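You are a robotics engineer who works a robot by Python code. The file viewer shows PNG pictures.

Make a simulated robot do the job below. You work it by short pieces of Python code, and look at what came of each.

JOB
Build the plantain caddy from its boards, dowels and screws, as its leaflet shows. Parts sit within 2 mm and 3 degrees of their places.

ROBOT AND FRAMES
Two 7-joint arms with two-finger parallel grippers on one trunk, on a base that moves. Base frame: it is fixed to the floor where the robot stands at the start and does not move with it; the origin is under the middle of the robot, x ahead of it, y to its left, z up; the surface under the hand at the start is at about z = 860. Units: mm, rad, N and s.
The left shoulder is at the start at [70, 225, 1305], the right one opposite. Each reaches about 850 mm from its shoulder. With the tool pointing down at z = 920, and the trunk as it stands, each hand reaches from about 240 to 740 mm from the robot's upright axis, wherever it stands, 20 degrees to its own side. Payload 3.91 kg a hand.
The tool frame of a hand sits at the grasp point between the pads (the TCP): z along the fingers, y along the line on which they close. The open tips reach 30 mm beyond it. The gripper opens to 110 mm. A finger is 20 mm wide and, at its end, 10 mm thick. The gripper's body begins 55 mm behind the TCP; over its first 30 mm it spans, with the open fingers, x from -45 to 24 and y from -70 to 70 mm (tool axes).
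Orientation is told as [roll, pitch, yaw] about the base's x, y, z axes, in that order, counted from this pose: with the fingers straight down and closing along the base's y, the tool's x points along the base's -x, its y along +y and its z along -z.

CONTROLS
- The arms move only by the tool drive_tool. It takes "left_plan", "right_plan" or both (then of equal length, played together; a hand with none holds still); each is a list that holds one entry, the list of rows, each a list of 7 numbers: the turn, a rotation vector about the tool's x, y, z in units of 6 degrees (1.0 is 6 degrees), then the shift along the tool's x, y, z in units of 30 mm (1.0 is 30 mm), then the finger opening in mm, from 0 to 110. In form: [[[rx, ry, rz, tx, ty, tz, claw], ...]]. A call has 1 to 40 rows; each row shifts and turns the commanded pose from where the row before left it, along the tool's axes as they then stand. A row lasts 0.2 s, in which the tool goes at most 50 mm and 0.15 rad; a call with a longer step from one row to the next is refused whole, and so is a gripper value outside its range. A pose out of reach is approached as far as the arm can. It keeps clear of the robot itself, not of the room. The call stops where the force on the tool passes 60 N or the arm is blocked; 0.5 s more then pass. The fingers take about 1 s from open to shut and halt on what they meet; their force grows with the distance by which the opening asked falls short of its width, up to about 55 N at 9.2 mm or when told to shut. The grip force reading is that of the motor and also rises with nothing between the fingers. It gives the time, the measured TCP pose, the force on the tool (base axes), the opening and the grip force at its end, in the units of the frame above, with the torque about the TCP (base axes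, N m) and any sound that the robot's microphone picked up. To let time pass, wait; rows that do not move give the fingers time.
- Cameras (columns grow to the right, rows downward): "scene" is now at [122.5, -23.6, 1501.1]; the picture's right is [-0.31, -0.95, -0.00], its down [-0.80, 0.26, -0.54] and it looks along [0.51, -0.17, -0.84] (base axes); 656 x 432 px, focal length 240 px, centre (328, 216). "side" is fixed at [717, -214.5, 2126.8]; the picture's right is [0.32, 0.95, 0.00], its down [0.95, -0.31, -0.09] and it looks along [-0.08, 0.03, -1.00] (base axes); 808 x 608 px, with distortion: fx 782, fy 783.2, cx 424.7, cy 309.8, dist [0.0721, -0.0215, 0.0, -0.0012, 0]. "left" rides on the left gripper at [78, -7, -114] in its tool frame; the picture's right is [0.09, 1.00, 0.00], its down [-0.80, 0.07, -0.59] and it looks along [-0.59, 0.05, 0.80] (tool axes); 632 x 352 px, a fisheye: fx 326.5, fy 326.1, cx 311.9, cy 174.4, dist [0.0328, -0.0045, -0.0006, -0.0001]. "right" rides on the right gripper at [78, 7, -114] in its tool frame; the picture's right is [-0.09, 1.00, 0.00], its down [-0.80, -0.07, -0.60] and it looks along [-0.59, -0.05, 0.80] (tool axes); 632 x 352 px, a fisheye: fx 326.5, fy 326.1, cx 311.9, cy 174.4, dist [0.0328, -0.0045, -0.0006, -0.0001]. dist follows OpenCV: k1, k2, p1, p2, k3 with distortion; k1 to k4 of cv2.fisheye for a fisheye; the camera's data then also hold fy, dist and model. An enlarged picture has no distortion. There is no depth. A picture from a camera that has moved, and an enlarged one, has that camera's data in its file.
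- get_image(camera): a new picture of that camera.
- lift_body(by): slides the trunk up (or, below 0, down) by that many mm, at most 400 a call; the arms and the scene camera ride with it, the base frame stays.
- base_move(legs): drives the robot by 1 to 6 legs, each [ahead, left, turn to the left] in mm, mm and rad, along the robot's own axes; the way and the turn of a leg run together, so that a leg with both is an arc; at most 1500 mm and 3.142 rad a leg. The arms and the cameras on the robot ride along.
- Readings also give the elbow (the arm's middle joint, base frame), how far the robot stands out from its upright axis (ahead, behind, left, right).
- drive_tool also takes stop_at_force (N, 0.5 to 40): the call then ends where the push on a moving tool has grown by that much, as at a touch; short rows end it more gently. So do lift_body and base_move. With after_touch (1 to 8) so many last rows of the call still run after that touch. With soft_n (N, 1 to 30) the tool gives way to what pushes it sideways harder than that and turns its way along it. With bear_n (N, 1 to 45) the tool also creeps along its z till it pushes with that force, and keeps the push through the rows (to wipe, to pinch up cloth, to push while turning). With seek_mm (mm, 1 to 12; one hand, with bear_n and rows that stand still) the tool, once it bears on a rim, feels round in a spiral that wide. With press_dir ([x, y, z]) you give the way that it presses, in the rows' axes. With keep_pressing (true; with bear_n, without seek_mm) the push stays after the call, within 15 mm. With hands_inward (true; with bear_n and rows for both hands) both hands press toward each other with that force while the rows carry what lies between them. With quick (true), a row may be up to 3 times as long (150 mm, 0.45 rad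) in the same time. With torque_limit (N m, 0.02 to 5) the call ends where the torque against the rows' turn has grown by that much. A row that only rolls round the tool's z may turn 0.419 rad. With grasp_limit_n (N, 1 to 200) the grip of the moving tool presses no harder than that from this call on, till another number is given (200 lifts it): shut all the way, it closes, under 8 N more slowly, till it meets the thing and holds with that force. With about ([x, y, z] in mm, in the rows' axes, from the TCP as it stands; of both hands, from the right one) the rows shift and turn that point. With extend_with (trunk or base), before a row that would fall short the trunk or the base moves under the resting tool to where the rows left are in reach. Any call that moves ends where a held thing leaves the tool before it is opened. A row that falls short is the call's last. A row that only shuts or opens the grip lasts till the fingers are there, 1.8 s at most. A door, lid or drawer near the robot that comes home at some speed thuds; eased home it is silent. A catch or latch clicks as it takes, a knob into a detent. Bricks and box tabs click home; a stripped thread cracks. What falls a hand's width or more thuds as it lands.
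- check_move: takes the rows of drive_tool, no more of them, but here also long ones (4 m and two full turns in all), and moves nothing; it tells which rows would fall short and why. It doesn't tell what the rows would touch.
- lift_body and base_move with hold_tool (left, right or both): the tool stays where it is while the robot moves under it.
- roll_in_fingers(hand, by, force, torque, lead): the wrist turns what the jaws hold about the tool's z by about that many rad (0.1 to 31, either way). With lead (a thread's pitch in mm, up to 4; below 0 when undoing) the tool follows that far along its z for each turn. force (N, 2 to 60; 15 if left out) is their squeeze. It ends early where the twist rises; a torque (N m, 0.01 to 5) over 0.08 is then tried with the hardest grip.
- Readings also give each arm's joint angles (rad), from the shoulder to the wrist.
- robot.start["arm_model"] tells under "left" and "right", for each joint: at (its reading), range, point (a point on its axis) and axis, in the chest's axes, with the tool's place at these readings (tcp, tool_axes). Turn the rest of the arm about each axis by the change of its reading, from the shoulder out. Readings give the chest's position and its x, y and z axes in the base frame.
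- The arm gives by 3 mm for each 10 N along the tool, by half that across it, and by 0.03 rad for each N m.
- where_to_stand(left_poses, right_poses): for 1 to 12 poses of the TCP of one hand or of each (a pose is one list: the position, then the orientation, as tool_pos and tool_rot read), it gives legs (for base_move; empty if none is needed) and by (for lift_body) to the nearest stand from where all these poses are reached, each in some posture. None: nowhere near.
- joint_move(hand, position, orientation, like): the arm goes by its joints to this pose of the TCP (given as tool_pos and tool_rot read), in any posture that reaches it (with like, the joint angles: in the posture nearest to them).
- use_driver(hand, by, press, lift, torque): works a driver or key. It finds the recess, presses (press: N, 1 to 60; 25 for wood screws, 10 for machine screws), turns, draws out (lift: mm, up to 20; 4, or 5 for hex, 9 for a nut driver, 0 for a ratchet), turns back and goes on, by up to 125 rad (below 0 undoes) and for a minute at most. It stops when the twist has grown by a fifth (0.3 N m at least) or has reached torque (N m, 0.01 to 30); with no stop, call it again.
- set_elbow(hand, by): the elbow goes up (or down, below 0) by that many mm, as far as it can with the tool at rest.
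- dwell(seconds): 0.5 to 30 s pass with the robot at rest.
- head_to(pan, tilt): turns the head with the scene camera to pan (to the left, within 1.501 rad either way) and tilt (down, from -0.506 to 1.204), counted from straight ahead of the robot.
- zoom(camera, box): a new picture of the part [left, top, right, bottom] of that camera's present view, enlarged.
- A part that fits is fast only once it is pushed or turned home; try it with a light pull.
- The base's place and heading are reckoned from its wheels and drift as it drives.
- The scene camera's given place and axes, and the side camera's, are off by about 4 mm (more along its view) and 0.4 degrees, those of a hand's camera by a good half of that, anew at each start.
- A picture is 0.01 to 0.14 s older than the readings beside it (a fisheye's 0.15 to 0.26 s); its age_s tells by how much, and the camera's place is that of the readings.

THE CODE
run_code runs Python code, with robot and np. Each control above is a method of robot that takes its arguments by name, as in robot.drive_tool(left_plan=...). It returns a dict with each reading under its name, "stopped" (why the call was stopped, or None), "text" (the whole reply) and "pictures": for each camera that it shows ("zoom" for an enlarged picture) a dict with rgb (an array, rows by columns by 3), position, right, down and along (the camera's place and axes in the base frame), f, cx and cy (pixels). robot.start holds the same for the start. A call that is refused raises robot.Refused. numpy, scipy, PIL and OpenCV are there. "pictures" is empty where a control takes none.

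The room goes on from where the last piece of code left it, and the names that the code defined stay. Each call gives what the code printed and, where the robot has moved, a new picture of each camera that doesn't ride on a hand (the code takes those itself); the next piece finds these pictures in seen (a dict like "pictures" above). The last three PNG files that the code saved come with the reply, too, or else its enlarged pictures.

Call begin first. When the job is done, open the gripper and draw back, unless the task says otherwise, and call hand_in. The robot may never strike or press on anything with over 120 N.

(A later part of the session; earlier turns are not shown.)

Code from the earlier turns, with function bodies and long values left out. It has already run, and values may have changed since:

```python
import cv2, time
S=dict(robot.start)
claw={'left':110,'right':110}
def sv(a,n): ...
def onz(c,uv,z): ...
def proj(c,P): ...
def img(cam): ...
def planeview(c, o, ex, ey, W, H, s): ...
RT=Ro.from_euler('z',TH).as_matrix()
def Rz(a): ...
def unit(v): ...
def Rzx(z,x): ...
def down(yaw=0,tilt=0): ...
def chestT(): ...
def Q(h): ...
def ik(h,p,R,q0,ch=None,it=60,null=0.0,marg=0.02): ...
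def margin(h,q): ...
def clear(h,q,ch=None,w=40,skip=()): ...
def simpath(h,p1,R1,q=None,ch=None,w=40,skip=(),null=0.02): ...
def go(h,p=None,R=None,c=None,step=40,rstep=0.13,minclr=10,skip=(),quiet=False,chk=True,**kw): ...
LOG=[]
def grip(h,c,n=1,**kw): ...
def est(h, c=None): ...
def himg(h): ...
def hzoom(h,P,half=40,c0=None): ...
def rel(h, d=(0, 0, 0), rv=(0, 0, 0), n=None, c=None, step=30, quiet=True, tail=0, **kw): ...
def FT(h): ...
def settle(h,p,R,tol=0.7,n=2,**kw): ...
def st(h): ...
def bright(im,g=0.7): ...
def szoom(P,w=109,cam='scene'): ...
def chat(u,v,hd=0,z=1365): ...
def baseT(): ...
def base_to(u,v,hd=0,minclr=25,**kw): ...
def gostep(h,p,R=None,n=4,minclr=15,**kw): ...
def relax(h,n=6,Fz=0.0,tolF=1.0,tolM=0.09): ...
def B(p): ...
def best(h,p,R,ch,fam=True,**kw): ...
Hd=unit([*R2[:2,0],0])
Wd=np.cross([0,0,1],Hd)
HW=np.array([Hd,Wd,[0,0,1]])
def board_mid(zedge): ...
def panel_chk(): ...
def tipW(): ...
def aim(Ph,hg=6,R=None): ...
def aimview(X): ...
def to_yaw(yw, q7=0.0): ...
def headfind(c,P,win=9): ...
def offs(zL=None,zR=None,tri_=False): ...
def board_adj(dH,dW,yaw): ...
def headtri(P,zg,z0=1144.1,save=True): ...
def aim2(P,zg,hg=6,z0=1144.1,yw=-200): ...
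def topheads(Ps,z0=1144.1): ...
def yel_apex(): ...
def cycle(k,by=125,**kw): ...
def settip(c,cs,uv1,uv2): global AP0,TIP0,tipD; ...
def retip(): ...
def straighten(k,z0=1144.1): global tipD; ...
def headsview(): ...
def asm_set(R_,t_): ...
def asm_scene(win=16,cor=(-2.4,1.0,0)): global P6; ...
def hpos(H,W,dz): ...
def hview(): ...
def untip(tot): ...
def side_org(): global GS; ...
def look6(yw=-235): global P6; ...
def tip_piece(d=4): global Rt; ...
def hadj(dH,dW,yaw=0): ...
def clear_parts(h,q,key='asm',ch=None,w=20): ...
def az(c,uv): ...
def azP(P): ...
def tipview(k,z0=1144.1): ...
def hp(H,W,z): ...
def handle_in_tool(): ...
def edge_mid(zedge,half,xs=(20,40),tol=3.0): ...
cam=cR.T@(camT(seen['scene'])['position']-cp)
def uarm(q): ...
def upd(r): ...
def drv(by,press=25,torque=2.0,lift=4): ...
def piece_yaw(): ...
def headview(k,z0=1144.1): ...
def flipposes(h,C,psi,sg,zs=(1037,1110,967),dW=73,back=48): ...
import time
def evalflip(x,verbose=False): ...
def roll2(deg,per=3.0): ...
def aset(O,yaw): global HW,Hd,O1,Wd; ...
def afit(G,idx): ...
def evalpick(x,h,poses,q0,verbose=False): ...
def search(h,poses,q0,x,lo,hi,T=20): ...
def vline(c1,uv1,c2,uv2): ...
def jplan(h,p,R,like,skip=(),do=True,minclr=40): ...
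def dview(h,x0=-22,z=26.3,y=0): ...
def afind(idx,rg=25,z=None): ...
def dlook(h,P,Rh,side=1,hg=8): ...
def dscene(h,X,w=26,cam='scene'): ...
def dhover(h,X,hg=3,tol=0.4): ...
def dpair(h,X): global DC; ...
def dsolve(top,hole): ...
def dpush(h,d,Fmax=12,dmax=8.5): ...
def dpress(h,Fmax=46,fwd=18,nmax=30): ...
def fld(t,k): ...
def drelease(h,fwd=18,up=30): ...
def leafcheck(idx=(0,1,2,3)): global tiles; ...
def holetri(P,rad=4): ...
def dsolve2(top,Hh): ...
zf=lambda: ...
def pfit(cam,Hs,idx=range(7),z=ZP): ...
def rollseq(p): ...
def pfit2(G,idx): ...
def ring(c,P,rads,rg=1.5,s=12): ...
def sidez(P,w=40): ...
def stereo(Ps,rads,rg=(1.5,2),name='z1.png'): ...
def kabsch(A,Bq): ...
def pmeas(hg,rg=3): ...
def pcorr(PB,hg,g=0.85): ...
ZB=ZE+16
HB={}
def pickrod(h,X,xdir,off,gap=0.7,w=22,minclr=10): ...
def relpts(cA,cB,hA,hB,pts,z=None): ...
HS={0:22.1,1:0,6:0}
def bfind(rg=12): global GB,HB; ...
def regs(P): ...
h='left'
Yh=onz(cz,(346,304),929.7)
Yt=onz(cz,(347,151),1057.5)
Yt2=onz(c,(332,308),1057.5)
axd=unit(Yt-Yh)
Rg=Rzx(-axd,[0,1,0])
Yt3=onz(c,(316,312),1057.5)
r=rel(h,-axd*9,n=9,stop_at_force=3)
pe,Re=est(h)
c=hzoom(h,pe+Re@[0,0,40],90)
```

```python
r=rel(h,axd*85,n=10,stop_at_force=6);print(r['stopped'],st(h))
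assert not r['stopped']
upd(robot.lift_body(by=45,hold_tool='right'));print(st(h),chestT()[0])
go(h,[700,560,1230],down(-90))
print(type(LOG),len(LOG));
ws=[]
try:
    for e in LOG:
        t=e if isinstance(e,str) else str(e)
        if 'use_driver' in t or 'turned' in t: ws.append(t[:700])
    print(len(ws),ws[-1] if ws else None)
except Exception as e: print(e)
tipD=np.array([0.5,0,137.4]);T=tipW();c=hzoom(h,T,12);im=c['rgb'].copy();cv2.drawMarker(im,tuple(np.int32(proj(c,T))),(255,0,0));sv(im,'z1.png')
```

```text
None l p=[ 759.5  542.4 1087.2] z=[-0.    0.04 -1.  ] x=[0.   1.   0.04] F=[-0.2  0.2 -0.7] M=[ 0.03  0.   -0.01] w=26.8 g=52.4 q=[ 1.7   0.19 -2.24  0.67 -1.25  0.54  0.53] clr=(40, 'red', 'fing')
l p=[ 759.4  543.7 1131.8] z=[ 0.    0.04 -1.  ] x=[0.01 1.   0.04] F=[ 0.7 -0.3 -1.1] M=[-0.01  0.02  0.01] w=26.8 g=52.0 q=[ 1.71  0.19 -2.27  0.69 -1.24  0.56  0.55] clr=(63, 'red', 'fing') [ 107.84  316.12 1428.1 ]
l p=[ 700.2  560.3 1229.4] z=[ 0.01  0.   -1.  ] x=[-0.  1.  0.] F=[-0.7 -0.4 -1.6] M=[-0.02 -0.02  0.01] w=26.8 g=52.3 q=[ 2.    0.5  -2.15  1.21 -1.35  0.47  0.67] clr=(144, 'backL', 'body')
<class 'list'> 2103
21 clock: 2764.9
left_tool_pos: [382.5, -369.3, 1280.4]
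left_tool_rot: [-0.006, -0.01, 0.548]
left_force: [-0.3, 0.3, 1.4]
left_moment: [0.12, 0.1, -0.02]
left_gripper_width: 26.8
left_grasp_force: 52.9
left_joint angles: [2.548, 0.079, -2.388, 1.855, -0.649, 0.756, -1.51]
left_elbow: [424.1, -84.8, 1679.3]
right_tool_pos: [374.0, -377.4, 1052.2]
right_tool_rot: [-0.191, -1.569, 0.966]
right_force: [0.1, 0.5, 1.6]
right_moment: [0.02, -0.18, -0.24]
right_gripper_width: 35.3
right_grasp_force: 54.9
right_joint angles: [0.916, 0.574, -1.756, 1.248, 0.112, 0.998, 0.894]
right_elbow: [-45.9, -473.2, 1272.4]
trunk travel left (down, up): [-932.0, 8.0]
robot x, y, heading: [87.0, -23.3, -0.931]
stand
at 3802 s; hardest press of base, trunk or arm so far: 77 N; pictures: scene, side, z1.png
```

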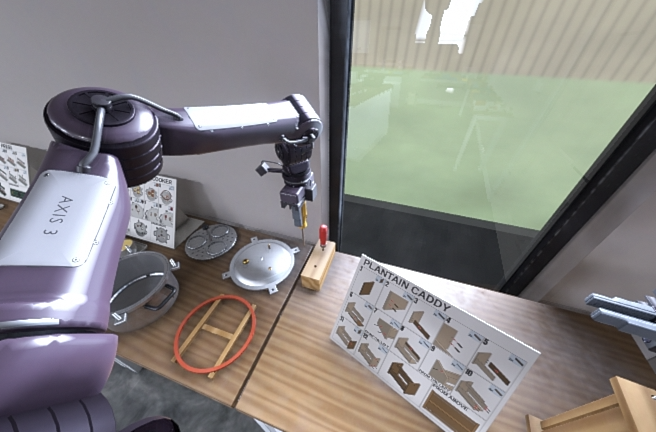

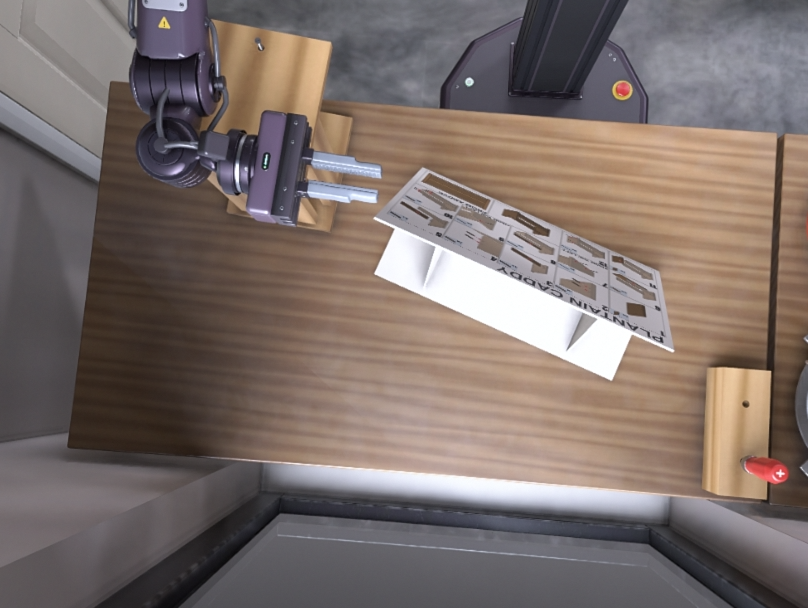

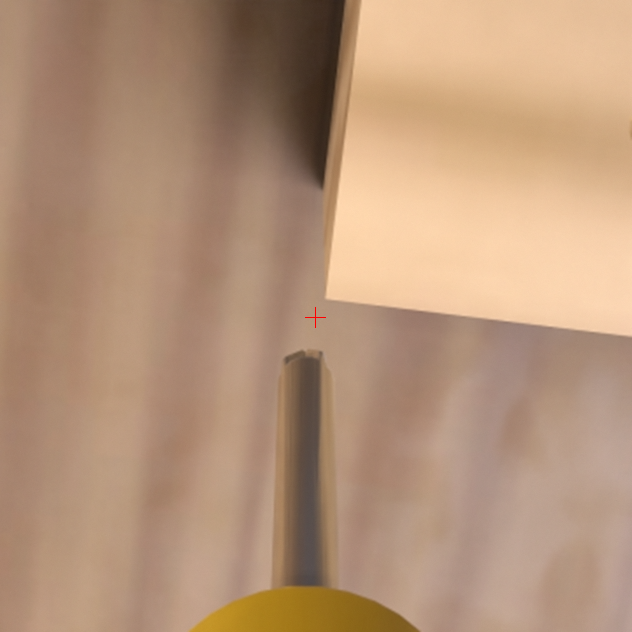

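```python
print(cam)
def lefteval(x,k):
    ch=chat(*x);out=[]
    for z in (ZB+24,ZB):
        q=np.array([2.5,0.1,-2.35,1.85,-0.65,0.75,-1.0]);q,e=ik('left',np.r_[HB[k][:2],z+137.4],down(x[2]-169),q,ch,it=40,null=0.03)
        out.append((round(e,3),round(margin('left',q).min(),2),uarm(q)[1][0]))
    return round((Rz(-x[2])@(HB[k]-[x[0],x[1],0]))[1]),round((Rz(-x[2])@(HB[k]-[x[0],x[1],0]))[0]),out
zg=1040
HOLD={'hw':(hp(165,-18,zg),Rzx(Wd,[0,0,1]),45),'hwd':(hp(165,-18,zg),Rzx(Wd,[0,0,-1]),45),'ht':(hp(175,0,zg),Rzx(-Hd,[0,0,1]),25),'htd':(hp(175,0,zg),Rzx(-Hd,[0,0,-1]),25),'rail':(hp(71,-80,zg),Rzx(Wd,[0,0,1]),73),'raild':(hp(71,-80,zg),Rzx(Wd,[0,0,-1]),73)}
for x,ks in [((90,0,-31,1440),(0,1)),((60,-20,-27,1440),(0,1)),((80,40,-35,1440),(0,1)),((-20,20,-28,1440),(6,0,1)),((-40,60,-32,1440),(6,0,1))]:
    print(x,[(k,lefteval(x,k)) for k in ks])
    for nm,(p,R,w) in HOLD.items():
        print('   ',nm,best('right',p,R,chat(*x),skip=('asm',),w=w))
sv(img('side')['rgb'],'z0.png')
```

```text
[125.2  -13.98 204.22]
(90, 0, -31, 1440) [(0, (13, 462, [(np.float64(0.0), np.float64(0.39), 274), (np.float64(0.0), np.float64(0.41), 278)])), (1, (86, 430, [(np.float64(0.0), np.float64(0.38), 302), (np.float64(0.0), np.float64(0.39), 304)]))]
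    hw (np.float64(0.46), array([ 1.03,  0.71, -2.1 ,  1.49,  0.15,  1.11, -2.4 ]), (95, 'wall', 'upper'))
    hwd (np.float64(0.78), array([ 0.87,  0.75, -1.78,  1.48, -0.34,  1.1 ,  0.43]), (74, 'table', 'cam'))
    ht (np.float64(0.2), array([-0.06,  0.58, -1.55,  1.77,  1.19,  0.19, -2.8 ]), (131, 'table', 'blk'))
    htd (np.float64(0.44), array([-0.23,  0.57, -1.33,  1.8 ,  1.02,  0.28,  0.27]), (104, 'table', 'cam'))
    rail (np.float64(0.63), array([ 1.  ,  0.56, -1.93,  1.07,  0.09,  1.38, -2.29]), (86, 'knob', 'fore'))
    raild (np.float64(0.54), array([ 0.97,  0.45, -1.68,  0.89, -0.93,  1.39,  0.01]), (74, 'table', 'cam'))
(60, -20, -27, 1440) [(0, (12, 479, [(np.float64(0.0), np.float64(0.38), 271), (np.float64(0.0), np.float64(0.4), 275)])), (1, (88, 453, [(np.float64(0.0), np.float64(0.37), 299), (np.float64(0.0), np.float64(0.36), 301)]))]
    hw (np.float64(0.47), array([ 1.01,  0.7 , -2.09,  1.48,  0.24,  1.06, -2.32]), (80, 'wall', 'upper'))
    hwd (np.float64(0.81), array([ 0.68,  0.73, -1.45,  1.43, -0.66,  1.01,  0.23]), (74, 'table', 'cam'))
    ht (np.float64(0.17), array([-0.08,  0.5 , -1.49,  1.72,  1.2 ,  0.17, -2.83]), (131, 'table', 'blk'))
    htd (np.float64(0.46), array([-0.26,  0.47, -1.26,  1.76,  1.01,  0.28,  0.22]), (104, 'table', 'cam'))
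    rail (np.float64(0.58), array([ 0.98,  0.54, -1.99,  1.03,  0.45,  1.33, -1.99]), (78, 'knob', 'fore'))
    raild (np.float64(0.54), array([ 0.93,  0.47, -1.58,  0.89, -0.93,  1.33,  0.04]), (74, 'table', 'cam'))
(80, 40, -35, 1440) [(0, (18, 491, [(np.float64(0.0), np.float64(0.38), 271), (np.float64(0.0), np.float64(0.39), 275)])), (1, (89, 454, [(np.float64(0.0), np.float64(0.36), 299), (np.float64(0.0), np.float64(0.36), 302)]))]
    hw (np.float64(0.49), array([ 1.05,  0.64, -2.07,  1.34,  0.1 ,  1.24, -2.38]), (125, 'table', 'blk'))
    hwd (np.float64(0.55), array([ 1.03,  0.65, -2.02,  1.35, -0.01,  1.24,  0.69]), (74, 'table', 'cam'))
    ht (np.float64(0.22), array([-0.1 ,  0.64, -1.37,  1.8 ,  0.97,  0.22, -2.79]), (131, 'table', 'blk'))
    htd (np.float64(0.46), array([-0.06,  0.64, -1.42,  1.79,  1.  ,  0.21,  0.37]), (104, 'table', 'cam'))
    rail (np.float64(0.45), array([ 1.  ,  0.4 , -1.93,  0.8 ,  0.2 ,  1.55, -2.15]), (96, 'knob', 'fore'))
    raild (np.float64(0.46), array([ 1.02,  0.4 , -1.91,  0.81, -0.06,  1.55,  0.77]), (74, 'table', 'cam'))
(-20, 20, -28, 1440) [(6, (8, 412, [(np.float64(0.0), np.float64(0.4), 280), (np.float64(0.0), np.float64(0.42), 282)])), (0, (23, 568, [(np.float64(0.0), np.float64(0.23), 254), (np.float64(0.0), np.float64(0.25), 261)])), (1, (98, 541, [(np.float64(0.0), np.float64(0.25), 286), (np.float64(0.0), np.float64(0.26), 291)]))]
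    hw (np.float64(0.69), array([ 0.97,  0.54, -1.88,  1.14,  0.05,  1.25, -2.31]), (125, 'table', 'blk'))
    hwd (np.float64(0.76), array([ 0.92,  0.53, -1.69,  1.11, -0.41,  1.24,  0.48]), (74, 'table', 'cam'))
    ht (np.float64(0.31), array([ 0.17,  0.47, -1.51,  1.62,  1.12, -0.01, -2.69]), (131, 'table', 'blk'))
    htd (np.float64(0.73), array([-0.19,  0.38, -1.03,  1.69,  0.74,  0.21,  0.22]), (104, 'table', 'cam'))
    rail (np.float64(0.15), array([ 0.93,  0.09, -1.78,  0.19,  0.06,  1.75, -2.2 ]), (111, 'knob', 'fore'))
    raild (np.float64(0.16), array([ 0.94,  0.09, -1.79,  0.19,  0.01,  1.75,  0.9 ]), (74, 'table', 'cam'))
(-40, 60, -32, 1440) [(6, (13, 448, [(np.float64(0.0), np.float64(0.39), 277), (np.float64(0.0), np.float64(0.41), 280)])), (0, (39, 604, [(np.float64(0.0), np.float64(0.11), 250), (np.float64(0.0), np.float64(0.14), 258)])), (1, (112, 571, [(np.float64(0.0), np.float64(0.19), 283), (np.float64(0.0), np.float64(0.2), 288)]))]
    hw (np.float64(0.58), array([ 0.98,  0.38, -1.91,  0.85,  0.22,  1.43, -2.12]), (125, 'table', 'blk'))
    hwd (np.float64(0.57), array([ 0.97,  0.36, -1.95,  0.82,  0.42,  1.43,  1.19]), (74, 'table', 'cam'))
    ht (np.float64(0.4), array([ 0.26,  0.49, -1.49,  1.58,  1.  , -0.02, -2.61]), (131, 'table', 'blk'))
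    htd (np.float64(0.79), array([-0.09,  0.39, -1.  ,  1.64,  0.63,  0.18,  0.28]), (104, 'table', 'cam'))
    rail None
    raild None
at 3802 s; hardest press of base, trunk or arm so far: 77 N; pictures: z0.png
```

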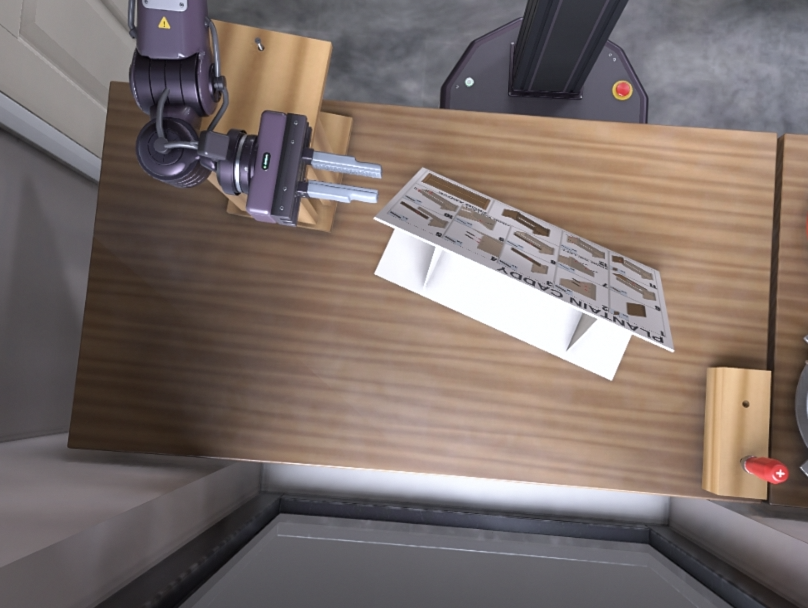

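```python
zg=1015;pH,RH=hp(165,-18,zg),Rzx(Wd,[0,0,1])
for x in [(20,30,-35,1440),(30,20,-33,1440),(20,10,-30,1440),(35,50,-38,1440)]:
    print(x,[(k,lefteval(x,k)) for k in (6,0,1)])
    ch=chat(*x);q,e=ik('right',np.array([270,-310,1290.]),down(245,-90),np.array([1.3,1.3,-1.8,1.8,0.3,1.0,-1.8]),ch,it=40,null=0.05);print(q,e,clear('right',q,ch))
    for p,R in [(hp(210,-135,1200),down(252,-90)),(hp(200,-135,zg),down(258,-90)),(hp(165,-70,zg),RH),(pH,RH)]:
        q,e,c=simpath('right',p,R,q,ch,45,('asm',),null=0.05);print('   ',q,e,c,clear_parts('right',q,'asm',ch,45)['fing'])
sv(img('side')['rgb'],'z0.png')
```

```text
(20, 30, -35, 1440) [(6, (27, 381, [(np.float64(0.0), np.float64(0.41), 290), (np.float64(0.0), np.float64(0.43), 292)])), (0, (61, 534, [(np.float64(0.0), np.float64(0.29), 276), (np.float64(0.0), np.float64(0.3), 281)])), (1, (132, 498, [(np.float64(0.0), np.float64(0.26), 302), (np.float64(0.0), np.float64(0.26), 305)]))]
[ 1.42  1.34 -1.83  1.95 -0.02  1.13 -1.99] 3.412825874517199e-08 (105, 'wall', 'upper')
    [ 1.29  1.09 -1.9   1.71 -0.04  1.22 -2.2 ] 0.0 (94, 'wall', 'upper') 26
    [ 0.95  0.62 -1.97  0.99  0.16  1.5  -2.3 ] 0.0 (49, 'knob', 'wrist') 21
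    [ 0.97  0.45 -1.99  0.93  0.2   1.45 -2.23] 0.0 (68, 'knob', 'wrist') -46
    [ 0.97  0.42 -2.02  1.03  0.24  1.32 -2.21] 0.0 (100, 'table', 'blk') -62
(30, 20, -33, 1440) [(6, (16, 368, [(np.float64(0.0), np.float64(0.41), 288), (np.float64(0.0), np.float64(0.44), 289)])), (0, (45, 522, [(np.float64(0.0), np.float64(0.32), 274), (np.float64(0.0), np.float64(0.32), 279)])), (1, (117, 488, [(np.float64(0.0), np.float64(0.29), 301), (np.float64(0.0), np.float64(0.29), 303)]))]
[ 1.41  1.43 -1.84  2.02 -0.04  1.11 -2.03] 3.0941299779509583e-08 (98, 'wall', 'upper')
    [ 1.27  1.18 -1.89  1.79 -0.07  1.19 -2.24] 0.0 (83, 'wall', 'upper') 26
    [ 0.95  0.7  -1.97  1.09  0.14  1.45 -2.35] 0.0 (49, 'knob', 'wrist') 21
    [ 0.97  0.53 -2.    1.05  0.18  1.39 -2.28] 0.0 (65, 'knob', 'fore') -46
    [ 0.97  0.49 -2.02  1.13  0.21  1.27 -2.26] 0.0 (100, 'table', 'blk') -62
(20, 10, -30, 1440) [(6, (11, 372, [(np.float64(0.0), np.float64(0.41), 286), (np.float64(0.0), np.float64(0.44), 287)])), (0, (31, 528, [(np.float64(0.0), np.float64(0.32), 268), (np.float64(0.0), np.float64(0.33), 273)])), (1, (105, 497, [(np.float64(0.0), np.float64(0.29), 296), (np.float64(0.0), np.float64(0.3), 300)]))]
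[ 1.4   1.48 -1.84  2.06 -0.03  1.08 -2.03] 2.4938636721169396e-08 (85, 'wall', 'upper')
    [ 1.24  1.23 -1.87  1.83 -0.05  1.16 -2.24] 0.0 (69, 'wall', 'upper') 26
    [ 0.93  0.75 -1.95  1.14  0.15  1.41 -2.35] 0.0 (49, 'knob', 'wrist') 21
    [ 0.95  0.58 -1.98  1.08  0.19  1.35 -2.28] 0.0 (62, 'knob', 'fore') -46
    [ 0.95  0.53 -2.    1.16  0.21  1.23 -2.27] 0.0 (100, 'table', 'blk') -62
(35, 50, -38, 1440) [(6, (22, 379, [(np.float64(0.0), np.float64(0.41), 289), (np.float64(0.0), np.float64(0.43), 290)])), (0, (64, 531, [(np.float64(0.0), np.float64(0.29), 278), (np.float64(0.0), np.float64(0.3), 283)])), (1, (133, 491, [(np.float64(0.0), np.float64(0.27), 304), (np.float64(0.0), np.float64(0.27), 306)]))]
[ 1.44  1.29 -1.84  1.88 -0.03  1.2  -2.  ] 5.23176886551942e-08 (108, 'asm', 'fing')
    [ 1.32  1.05 -1.93  1.66 -0.05  1.29 -2.2 ] 0.0 (112, 'wall', 'fore') 26
    [ 0.97  0.57 -1.99  0.91  0.17  1.57 -2.29] 0.0 (49, 'knob', 'wrist') 21
    [ 0.97  0.41 -2.01  0.87  0.22  1.52 -2.21] 0.0 (68, 'knob', 'wrist') -46
    [ 0.98  0.39 -2.05  0.99  0.26  1.38 -2.19] 0.0 (100, 'table', 'blk') -62
at 3802 s; hardest press of base, trunk or arm so far: 77 N; pictures: z0.png
```

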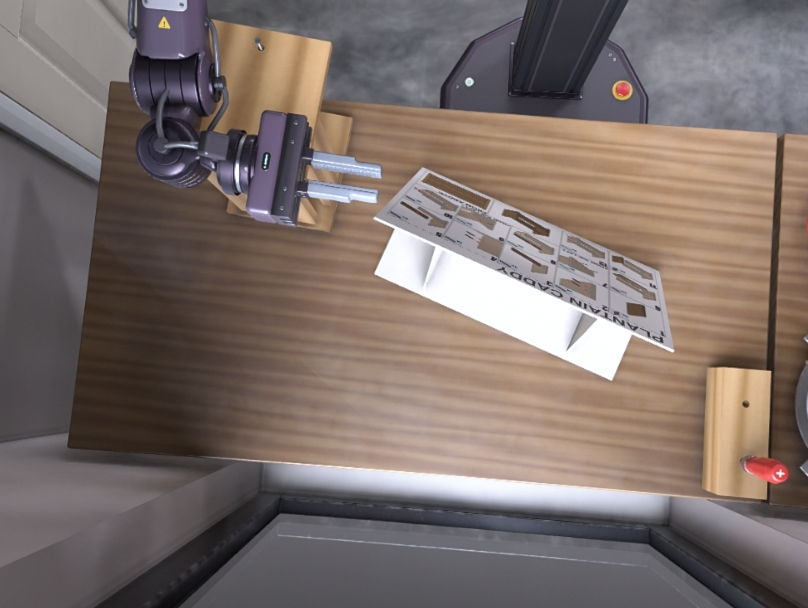

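```python
gostep('left',B([430,220,1350]),down(-90),n=3,minclr=30)
gostep('right',B([385,-140,1310]),down(280,-90),n=3,minclr=30)
base_to(60,150,-15);base_to(35,25,-35)
r=upd(robot.lift_body(by=10));print(chestT()[0])
upd(robot.head_to(pan=0.1,tilt=0.9))
bfind(25);print(HB,GB)
```

```text
l p=[ 522.9  537.  1350.9] z=[ 0.  0. -1.] x=[0. 1. 0.] F=[ 0.8  0.1 -0.3] M=[-0.02 -0.04 -0.03] w=26.4 g=51.8 q=[ 2.64  0.75 -2.27  2.   -1.39  0.69  1.05] clr=(280, 'leaf', 'fing')
r p=[ 483.   175.1 1310.3] z=[-0.16  0.99 -0.  ] x=[-0.  0.  1.] F=[-0.5  0.7  0.7] M=[ 0.01  0.01 -0.01] w=16.4 g=0.1 q=[ 1.14  1.44 -1.43  2.06 -0.16  1.11 -2.  ] clr=(100, 'asm', 'wrist')
base [ 57.4 148.5 -14.8] (71, 'asm', 'blk', 'right') None
base [ 38.9  26.  -34.6] (71, 'asm', 'blk', 'right') None
[  43.23   21.02 1435.9 ]
[4.6, 4.1, 4.4] [[1.4, 2.4], [-16.2, 7.8], [0.8, 1.8]]
O [ 506.51 -181.45 1144.1 ] yaw -4.7 resid(H,W) [[-3.99, -3.72], [9.72, 0.12], [-5.73, 3.6]]
{0: array([ 490.28, -220.25, 1160.1 ]), 1: array([ 496.83, -140.52, 1160.1 ]), 6: array([ 341.87, -167.91, 1160.1 ])} [[ 493.95 -224.29 1182.2 ]
 [ 487.16 -139.6  1182.27]
 [ 347.87 -164.79 1182.36]]
at 3816 s; hardest press of base, trunk or arm so far: 77 N; pictures: scene, side, z0.png
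```

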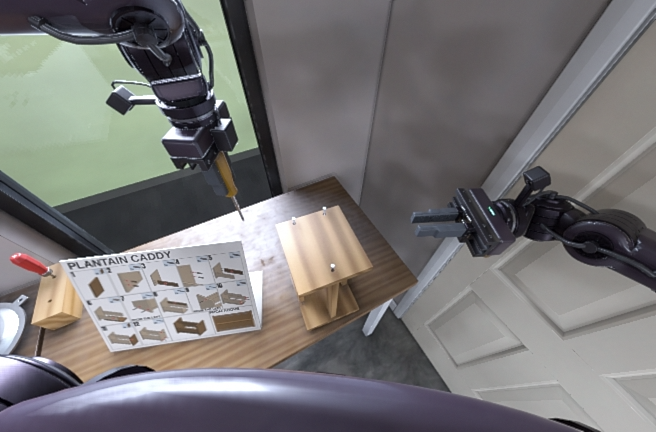

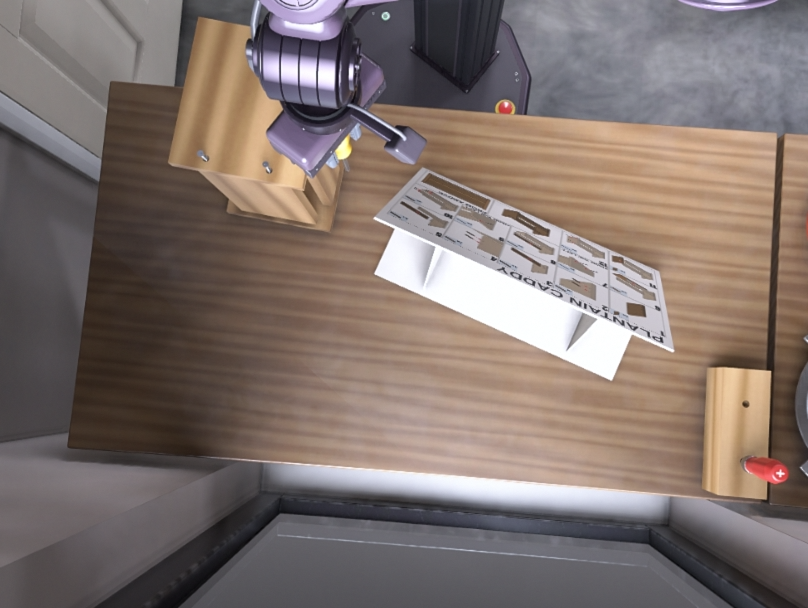

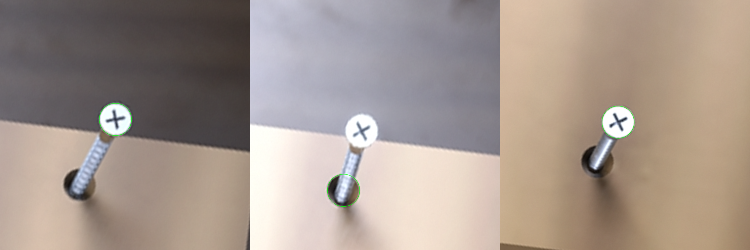

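```python
aset(np.array([511.9,-186.7]),-7.7);bfind(2);print(HB,GB)
h='right';pH,RH=hp(165,-18,zg)-[2.5,0.5,0],Rzx(Wd,[0,0,1])
claw[h]=50
gostep(h,hp(210,-140,1200),down(252,-90),n=2,minclr=15)
gostep(h,hp(200,-140,zg),down(258,-90),n=3,minclr=12)
c=himg(h);im=c['rgb'].copy()
for Hh_ in (147,183):
    for z in (zg-60,zg,zg+60):
        cv2.circle(im,tuple(np.int32(proj(c,hp(Hh_,-8,z)-[2.5,0.5,0]))),2,(0,255,0),-1)
sv(cv2.resize(im,None,fx=1.5,fy=1.5),'z1.png')
```

```text
[4.6, 3.6, 4.3] [[0.3, 0.2], [-2.5, 1.2], [-0.3, -0.2]]
O [ 511.16 -185.58 1144.1 ] yaw -7.06 resid(H,W) [[-0.73, -0.59], [1.31, 0.05], [-0.58, 0.54]]
{0: array([ 493.34, -223.68, 1160.1 ]), 1: array([ 503.17, -144.28, 1160.1 ]), 6: array([ 347.21, -165.28, 1160.1 ])} [[ 493.99 -224.35 1182.2 ]
 [ 501.88 -144.07 1182.27]
 [ 347.86 -164.82 1182.36]]
r p=[ 286.9 -299.2 1198.2] z=[0.31 0.95 0.01] x=[-0.01 -0.    1.  ] F=[-0.9 -0.4 -1. ] M=[-0.04 -0.03  0.01] w=50.4 g=0.1 q=[ 1.07  1.17 -1.6   1.78 -0.36  1.19 -2.43] clr=(28, 'asm', 'fing')
r p=[ 293.1 -296.7 1017.5] z=[0.21 0.98 0.  ] x=[ 0. -0.  1.] F=[ 0.1 -0.4  0.4] M=[ 0.01 -0.05  0.  ] w=50.4 g=0.1 q=[ 0.98  0.69 -1.91  1.11 -0.27  1.44 -2.69] clr=(23, 'asm', 'fing')
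at 3822 s; hardest press of base, trunk or arm so far: 77 N; pictures: scene, side, z0.png, z1.png
```

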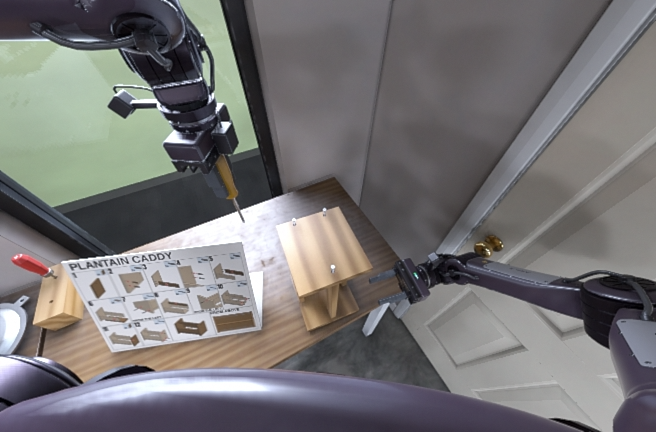

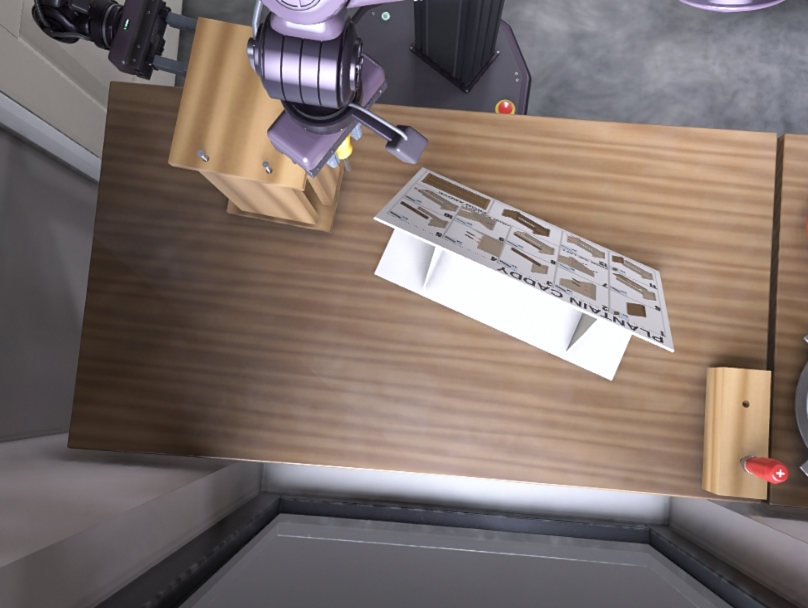

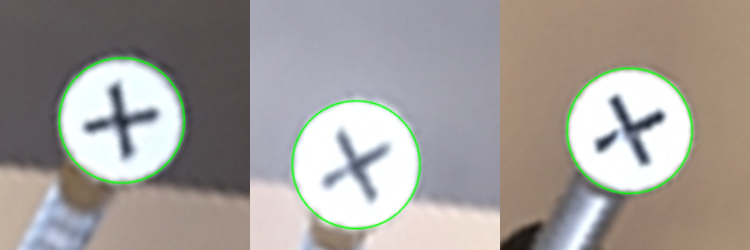

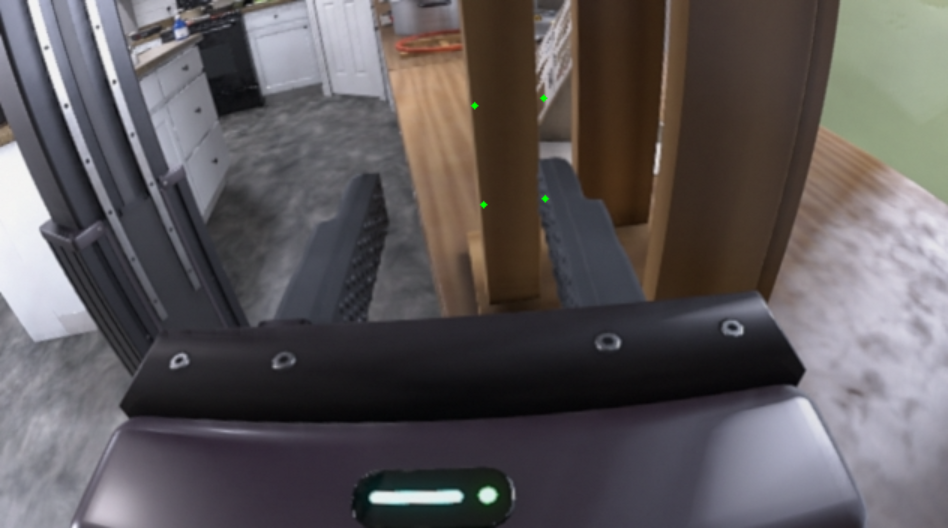

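```python
off=-np.array([2.5,0.5,0])+Hd*2
go(h,hp(165,-110,zg)+off,RH,skip=('asm',),quiet=True)
go(h,hp(165,-55,zg)+off,RH,skip=('asm',),step=12,stop_at_force=4)
c=hzoom(h,hp(165,-8,zg),90)
im,m=planeview(c,hp(205,-8,zg+45)+off,-Hd,[0,0,-1],80,60,8);im=bright(im)
for Hh_ in (147,183): cv2.line(im,(int((205-Hh_)*8),0),(int((205-Hh_)*8),30),(0,255,0))
sv(im,'z1.png');sv(himg(h)['rgb'],'z0.png')
```

```text
r p=[ 335.4 -219.2 1014.7] z=[ 0.12  0.99 -0.  ] x=[-0.  0.  1.] F=[0.2 0.2 0.4] M=[0.   0.02 0.01] w=50.4 g=0.1 q=[ 0.98  0.53 -1.91  1.12 -0.25  1.34 -2.63] clr=(-53, 'asm', 'fing')
at 3826 s; hardest press of base, trunk or arm so far: 77 N; pictures: scene, side, z1.png, z0.png
```

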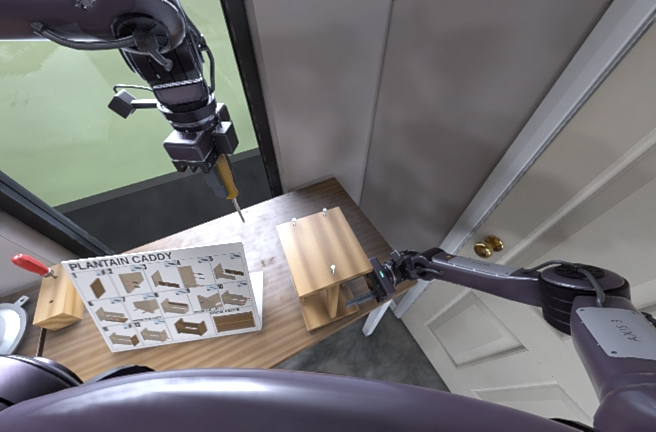

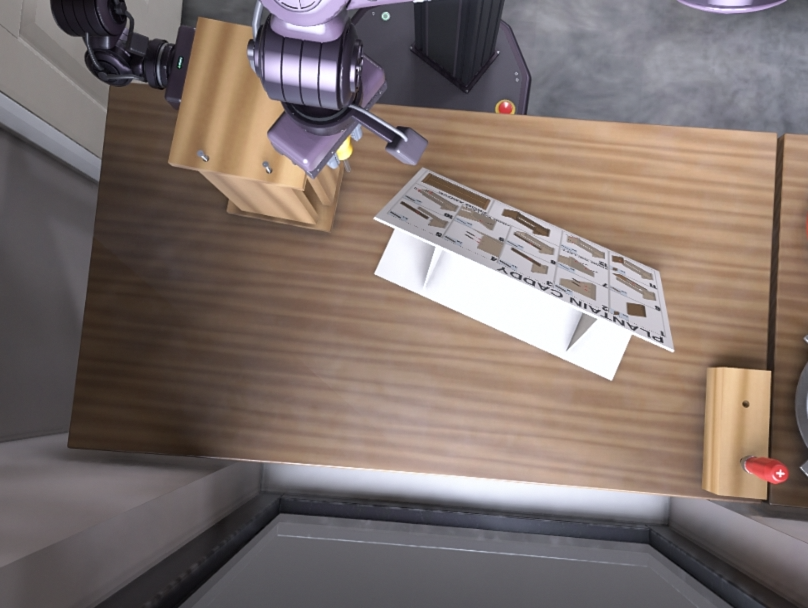

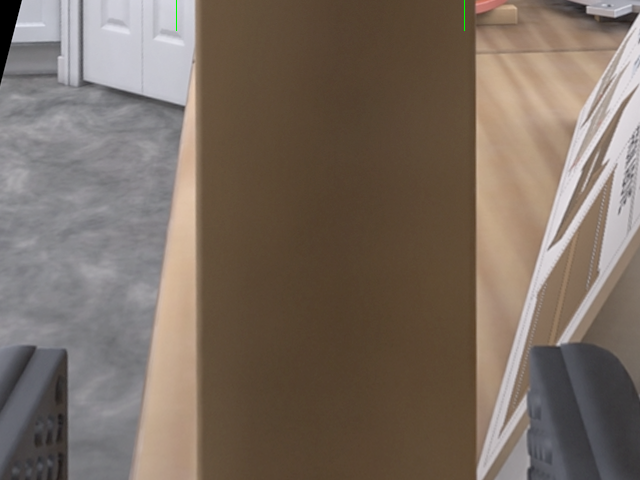

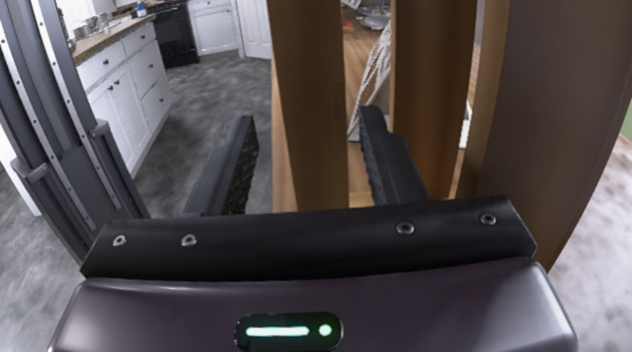

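```python
off=-np.array([2.5,0.5,0])
settle(h,hp(165,-52,zg)+off,RH)
r=go(h,hp(165,-19,zg)+off,RH,skip=('asm',),step=8,stop_at_force=4)
assert not r['stopped']
pe,Re=settle(h,hp(165,-19,zg)+off,RH);print((pe-hp(165,-19,zg)-off)@HW.T)
grip(h,0,3,grasp_limit_n=6);print(S['right_gripper_width'],S['right_grasp_force'],FT(h))
relax(h)
grip(h,0,4,grasp_limit_n=200);print(S['right_gripper_width'],S['right_grasp_force'],FT(h));relax(h)
sv(himg(h)['rgb'],'z1.png');bfind(2)
```

```text
r p=[ 342.2 -184.3 1015.1] z=[ 0.12  0.99 -0.  ] x=[0. 0. 1.] F=[0.1 0.5 0.7] M=[ 0.02 -0.04 -0.02] w=50.4 g=0.1 q=[ 0.95  0.5  -1.89  1.16 -0.24  1.26 -2.62] clr=(-57, 'asm', 'fing')
[ 0.08 -0.1   0.05]
35.8 9.5 [0.44 0.07 0.09]
relaxed [0.44 0.07 0.09] [-0.05 -0.02  0.03]
35.3 51.5 [1.   0.79 0.31]
relaxed [ 1.71 -1.34 -0.02] [-0.14 -0.11  0.24]
[4.5, 3.6, 4.4] [[0.6, -0.7], [-1.3, -0.2], [0.7, 0.9]]
O [ 511.1  -185.78 1144.1 ] yaw -7.27 resid(H,W) [[-0.84, -0.42], [1.42, -0.17], [-0.58, 0.59]]
at 3838 s; hardest press of base, trunk or arm so far: 77 N; pictures: scene, side, z1.png, z0.png
```

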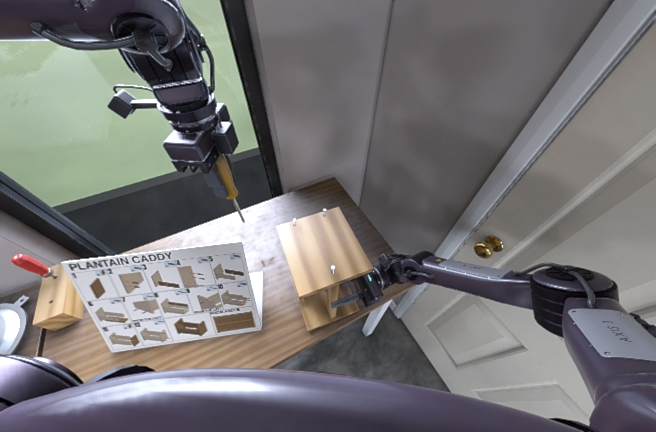

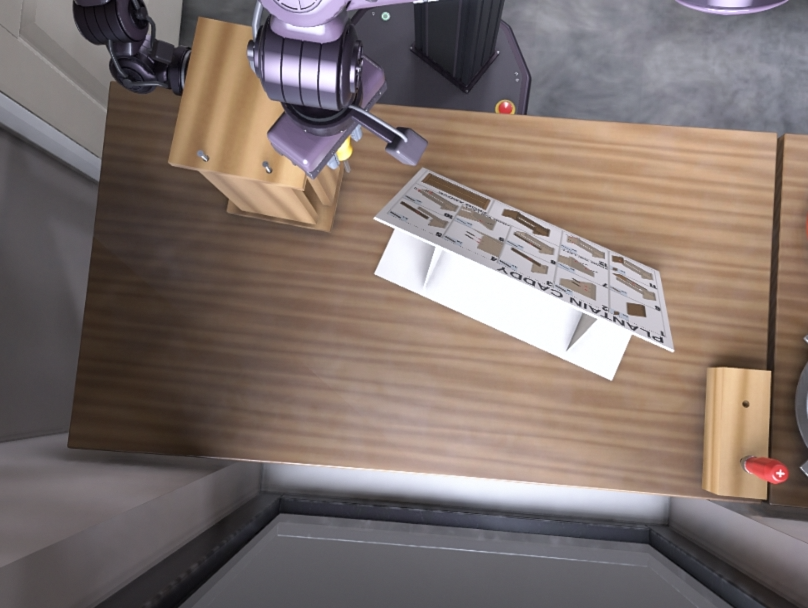

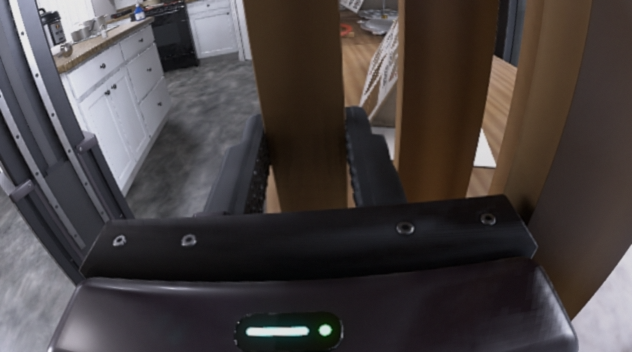

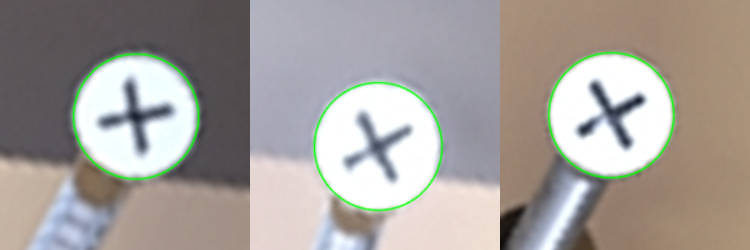

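```python
PHD={k:GB[i][:2]-[2.5,0.5] for i,k in enumerate((0,1,6))};ZH={k:ZB+HS[k] for k in (0,1,6)};print(PHD,ZH)
c,cs=tipview(1,z0=ZB);print(st('left'),uarm(Q('left')))
```

```text
{0: array([ 491.42, -224.84]), 1: array([ 499.34, -144.95]), 6: array([ 345.38, -164.86])} {0: 1182.1999999999998, 1: np.float64(1182.27479101591), 6: np.float64(1182.3605085973984)}
[315.76 316.71]
[325.09 197.81]
[ 498.05 -143.45 1182.27] [-3.29  1.    0.  ]
l p=[ 503.7 -129.2 1329.2] z=[-0.    0.01 -1.  ] x=[ 0.94 -0.34 -0.  ] F=[-0.   0.  -0.8] M=[ 0.01 -0.02  0.01] w=26.4 g=51.7 q=[ 2.48  0.45 -2.25  1.84 -1.17  0.71 -0.07] clr=(117, 'asm', 'fing') (array([243., 344., 212.]), [310, 312])
at 3844 s; hardest press of base, trunk or arm so far: 77 N; pictures: scene, side, z1.png, z2.png
```

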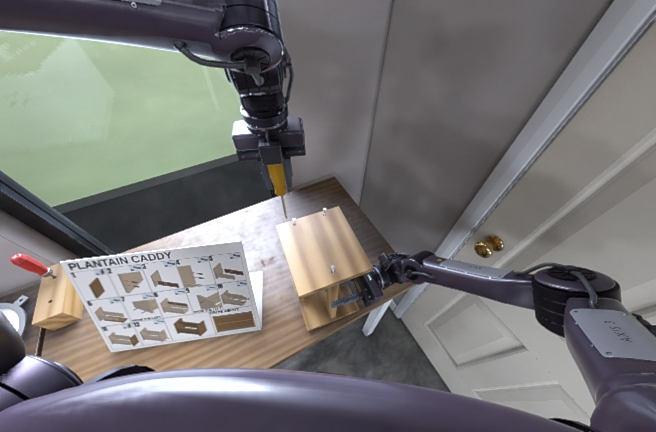

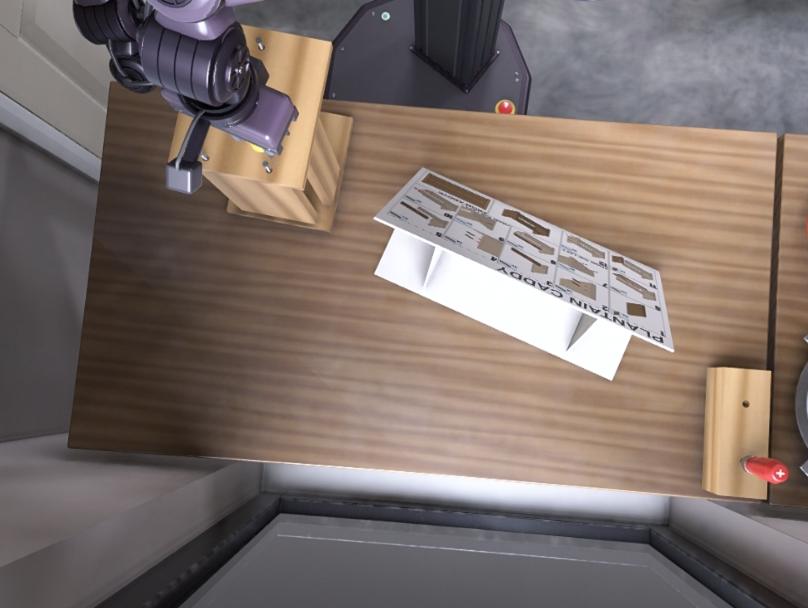

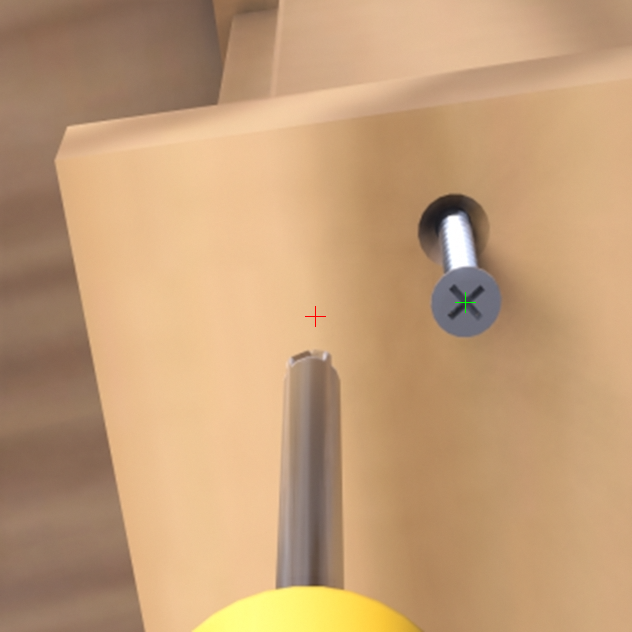

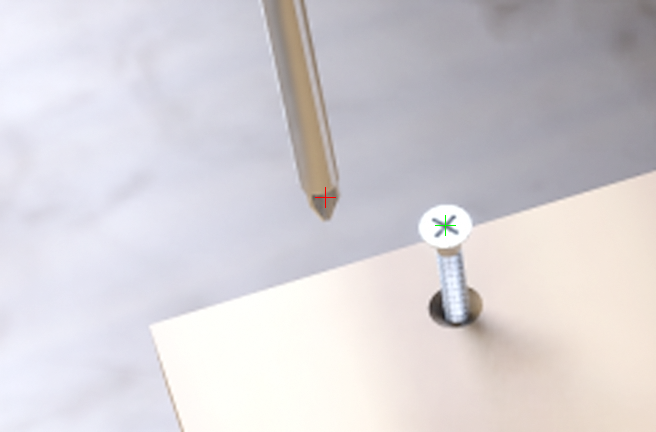

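```python
for uv in [(310.5,352),(310.5,360),(310.5,368)]:
    settip(c,cs,uv,(327,219))
sv(np.hstack([cv2.resize(c['rgb'][320:420,260:360],None,fx=4,fy=4,interpolation=cv2.INTER_CUBIC),cv2.resize(cs['rgb'][150:250,275:375],None,fx=4,fy=4,interpolation=cv2.INTER_CUBIC)]),'z1.png')
print(c['f'],[l[-900:] for l in LOG if 'turned' in str(l)][-1])
```

```text
tip [ -3.37  -0.07 137.62] [0.14 0.14]
tip [ -3.98  -0.01 136.85] [0.14 0.14]
tip [ -4.59   0.05 136.08] [0.15 0.15]
2357.6 .02]
left_gripper_width: 26.8
left_grasp_force: 52.9
left_joint angles: [2.548, 0.079, -2.388, 1.855, -0.649, 0.756, -1.51]
left_elbow: [424.1, -84.8, 1679.3]
right_tool_pos: [374.0, -377.4, 1052.2]
right_tool_rot: [-0.191, -1.569, 0.966]
right_force: [0.1, 0.5, 1.6]
right_moment: [0.02, -0.18, -0.24]
right_gripper_width: 35.3
right_grasp_force: 54.9
right_joint angles: [0.916, 0.574, -1.756, 1.248, 0.112, 0.998, 0.894]
right_elbow: [-45.9, -473.2, 1272.4]
trunk travel left (down, up): [-932.0, 8.0]
robot x, y, heading: [87.0, -23.3, -0.931]
stands out: [535.0, 265.0, 304.0, 446.0]
chest position: [89.4, -32.2, 1437.3]
chest axes: [[0.5989, -0.8008, -0.0037], [0.8008, 0.5989, 0.0009], [0.0015, -0.0035, 1.0]]
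head pan, tilt: [-0.199, 0.902]
hardest press of base, trunk or arm so far: 77 N
stops so far: 1
turned: 10.472
stopped: the bit climbs out: the screw is home, or wants a harder push
at 3844 s; hardest press of base, trunk or arm so far: 77 N; pictures: z1.png
```

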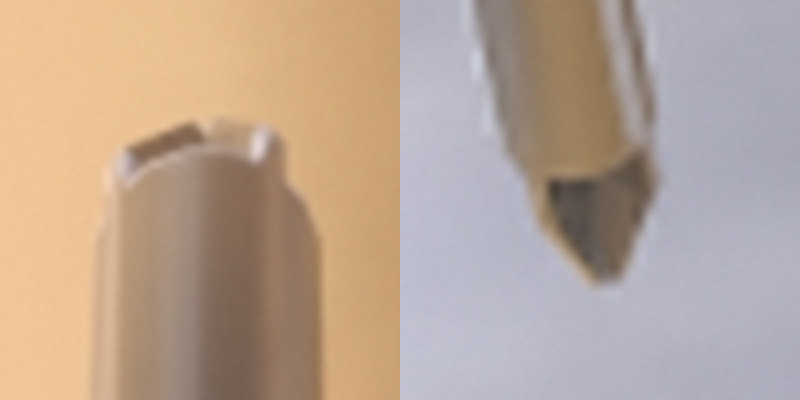

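```python
settip(c,cs,(310.5,351.5),(327,219));AIMS=[]
t0=time.time();r=cycle(1,z0=ZB);print(time.time()-t0)
```

```text
tip [ -3.33  -0.08 137.66] [0.14 0.14]
head [ 499.05 -143.88 1182.27] 1.03 rel hole [ 1.94 -0.6  22.17]
   err [ 0.59  0.27 -5.26] 0.51
  >> turned: 15.865
l p=[ 500.  -141.5 1317.8] z=[-0.01 -0.   -1.  ] x=[-0.87 -0.49  0.01] F=[ 0.  -0.8 -1.1] M=[-0.01 -0.02 -0.02] w=26.4 g=51.7 q=[ 2.67  0.24 -2.57  1.89 -0.68  0.83 -2.12] clr=(101, 'asm', 'fing') [283, 291]
R [-1.58  0.62  0.9 ] [-0.04 -0.15  0.27]
tip [ 501.74 -140.3  1179.21]
1 head now 1177.7 stopped None
457.1662132740021
at 3912 s; hardest press of base, trunk or arm so far: 77 N; pictures: scene, side, z2.png
```

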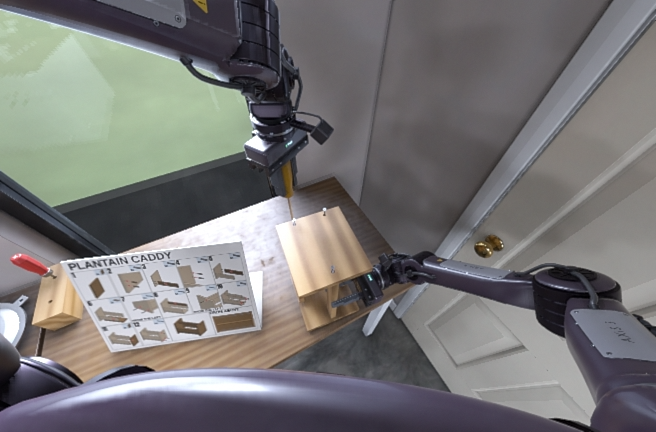

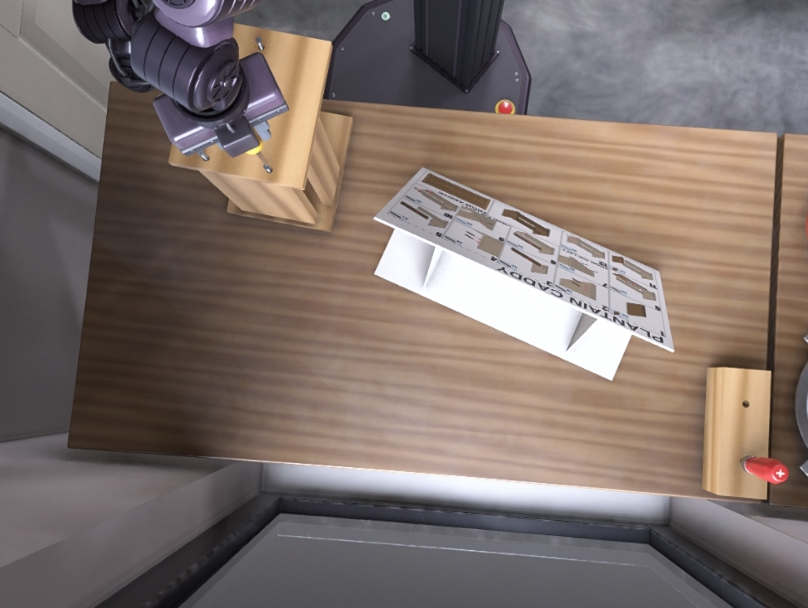

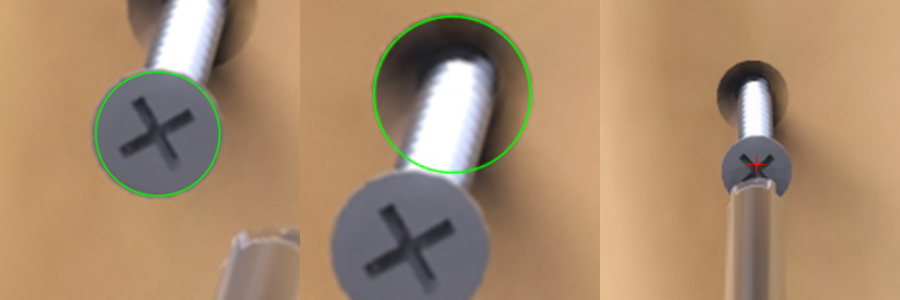

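```python
c,cs=tipview(1,z0=ZB)
Z,Y,_,_=headtri(PHD[1],ZH[1],z0=ZB,save=False)
```

```text
[315.76 316.33]
[321.7  201.71]
[ 500.55 -143.52 1177.73] [-2.86  0.29  0.  ]
head [ 500.46 -143.63 1177.47] 0.05 rel hole [-0.65  0.14 17.37] 1.33 0.4 hole [ 499.8  -143.69] [-3.08  0.25]
at 3919 s; hardest press of base, trunk or arm so far: 77 N; pictures: scene, side, z1.png, z2.png
```

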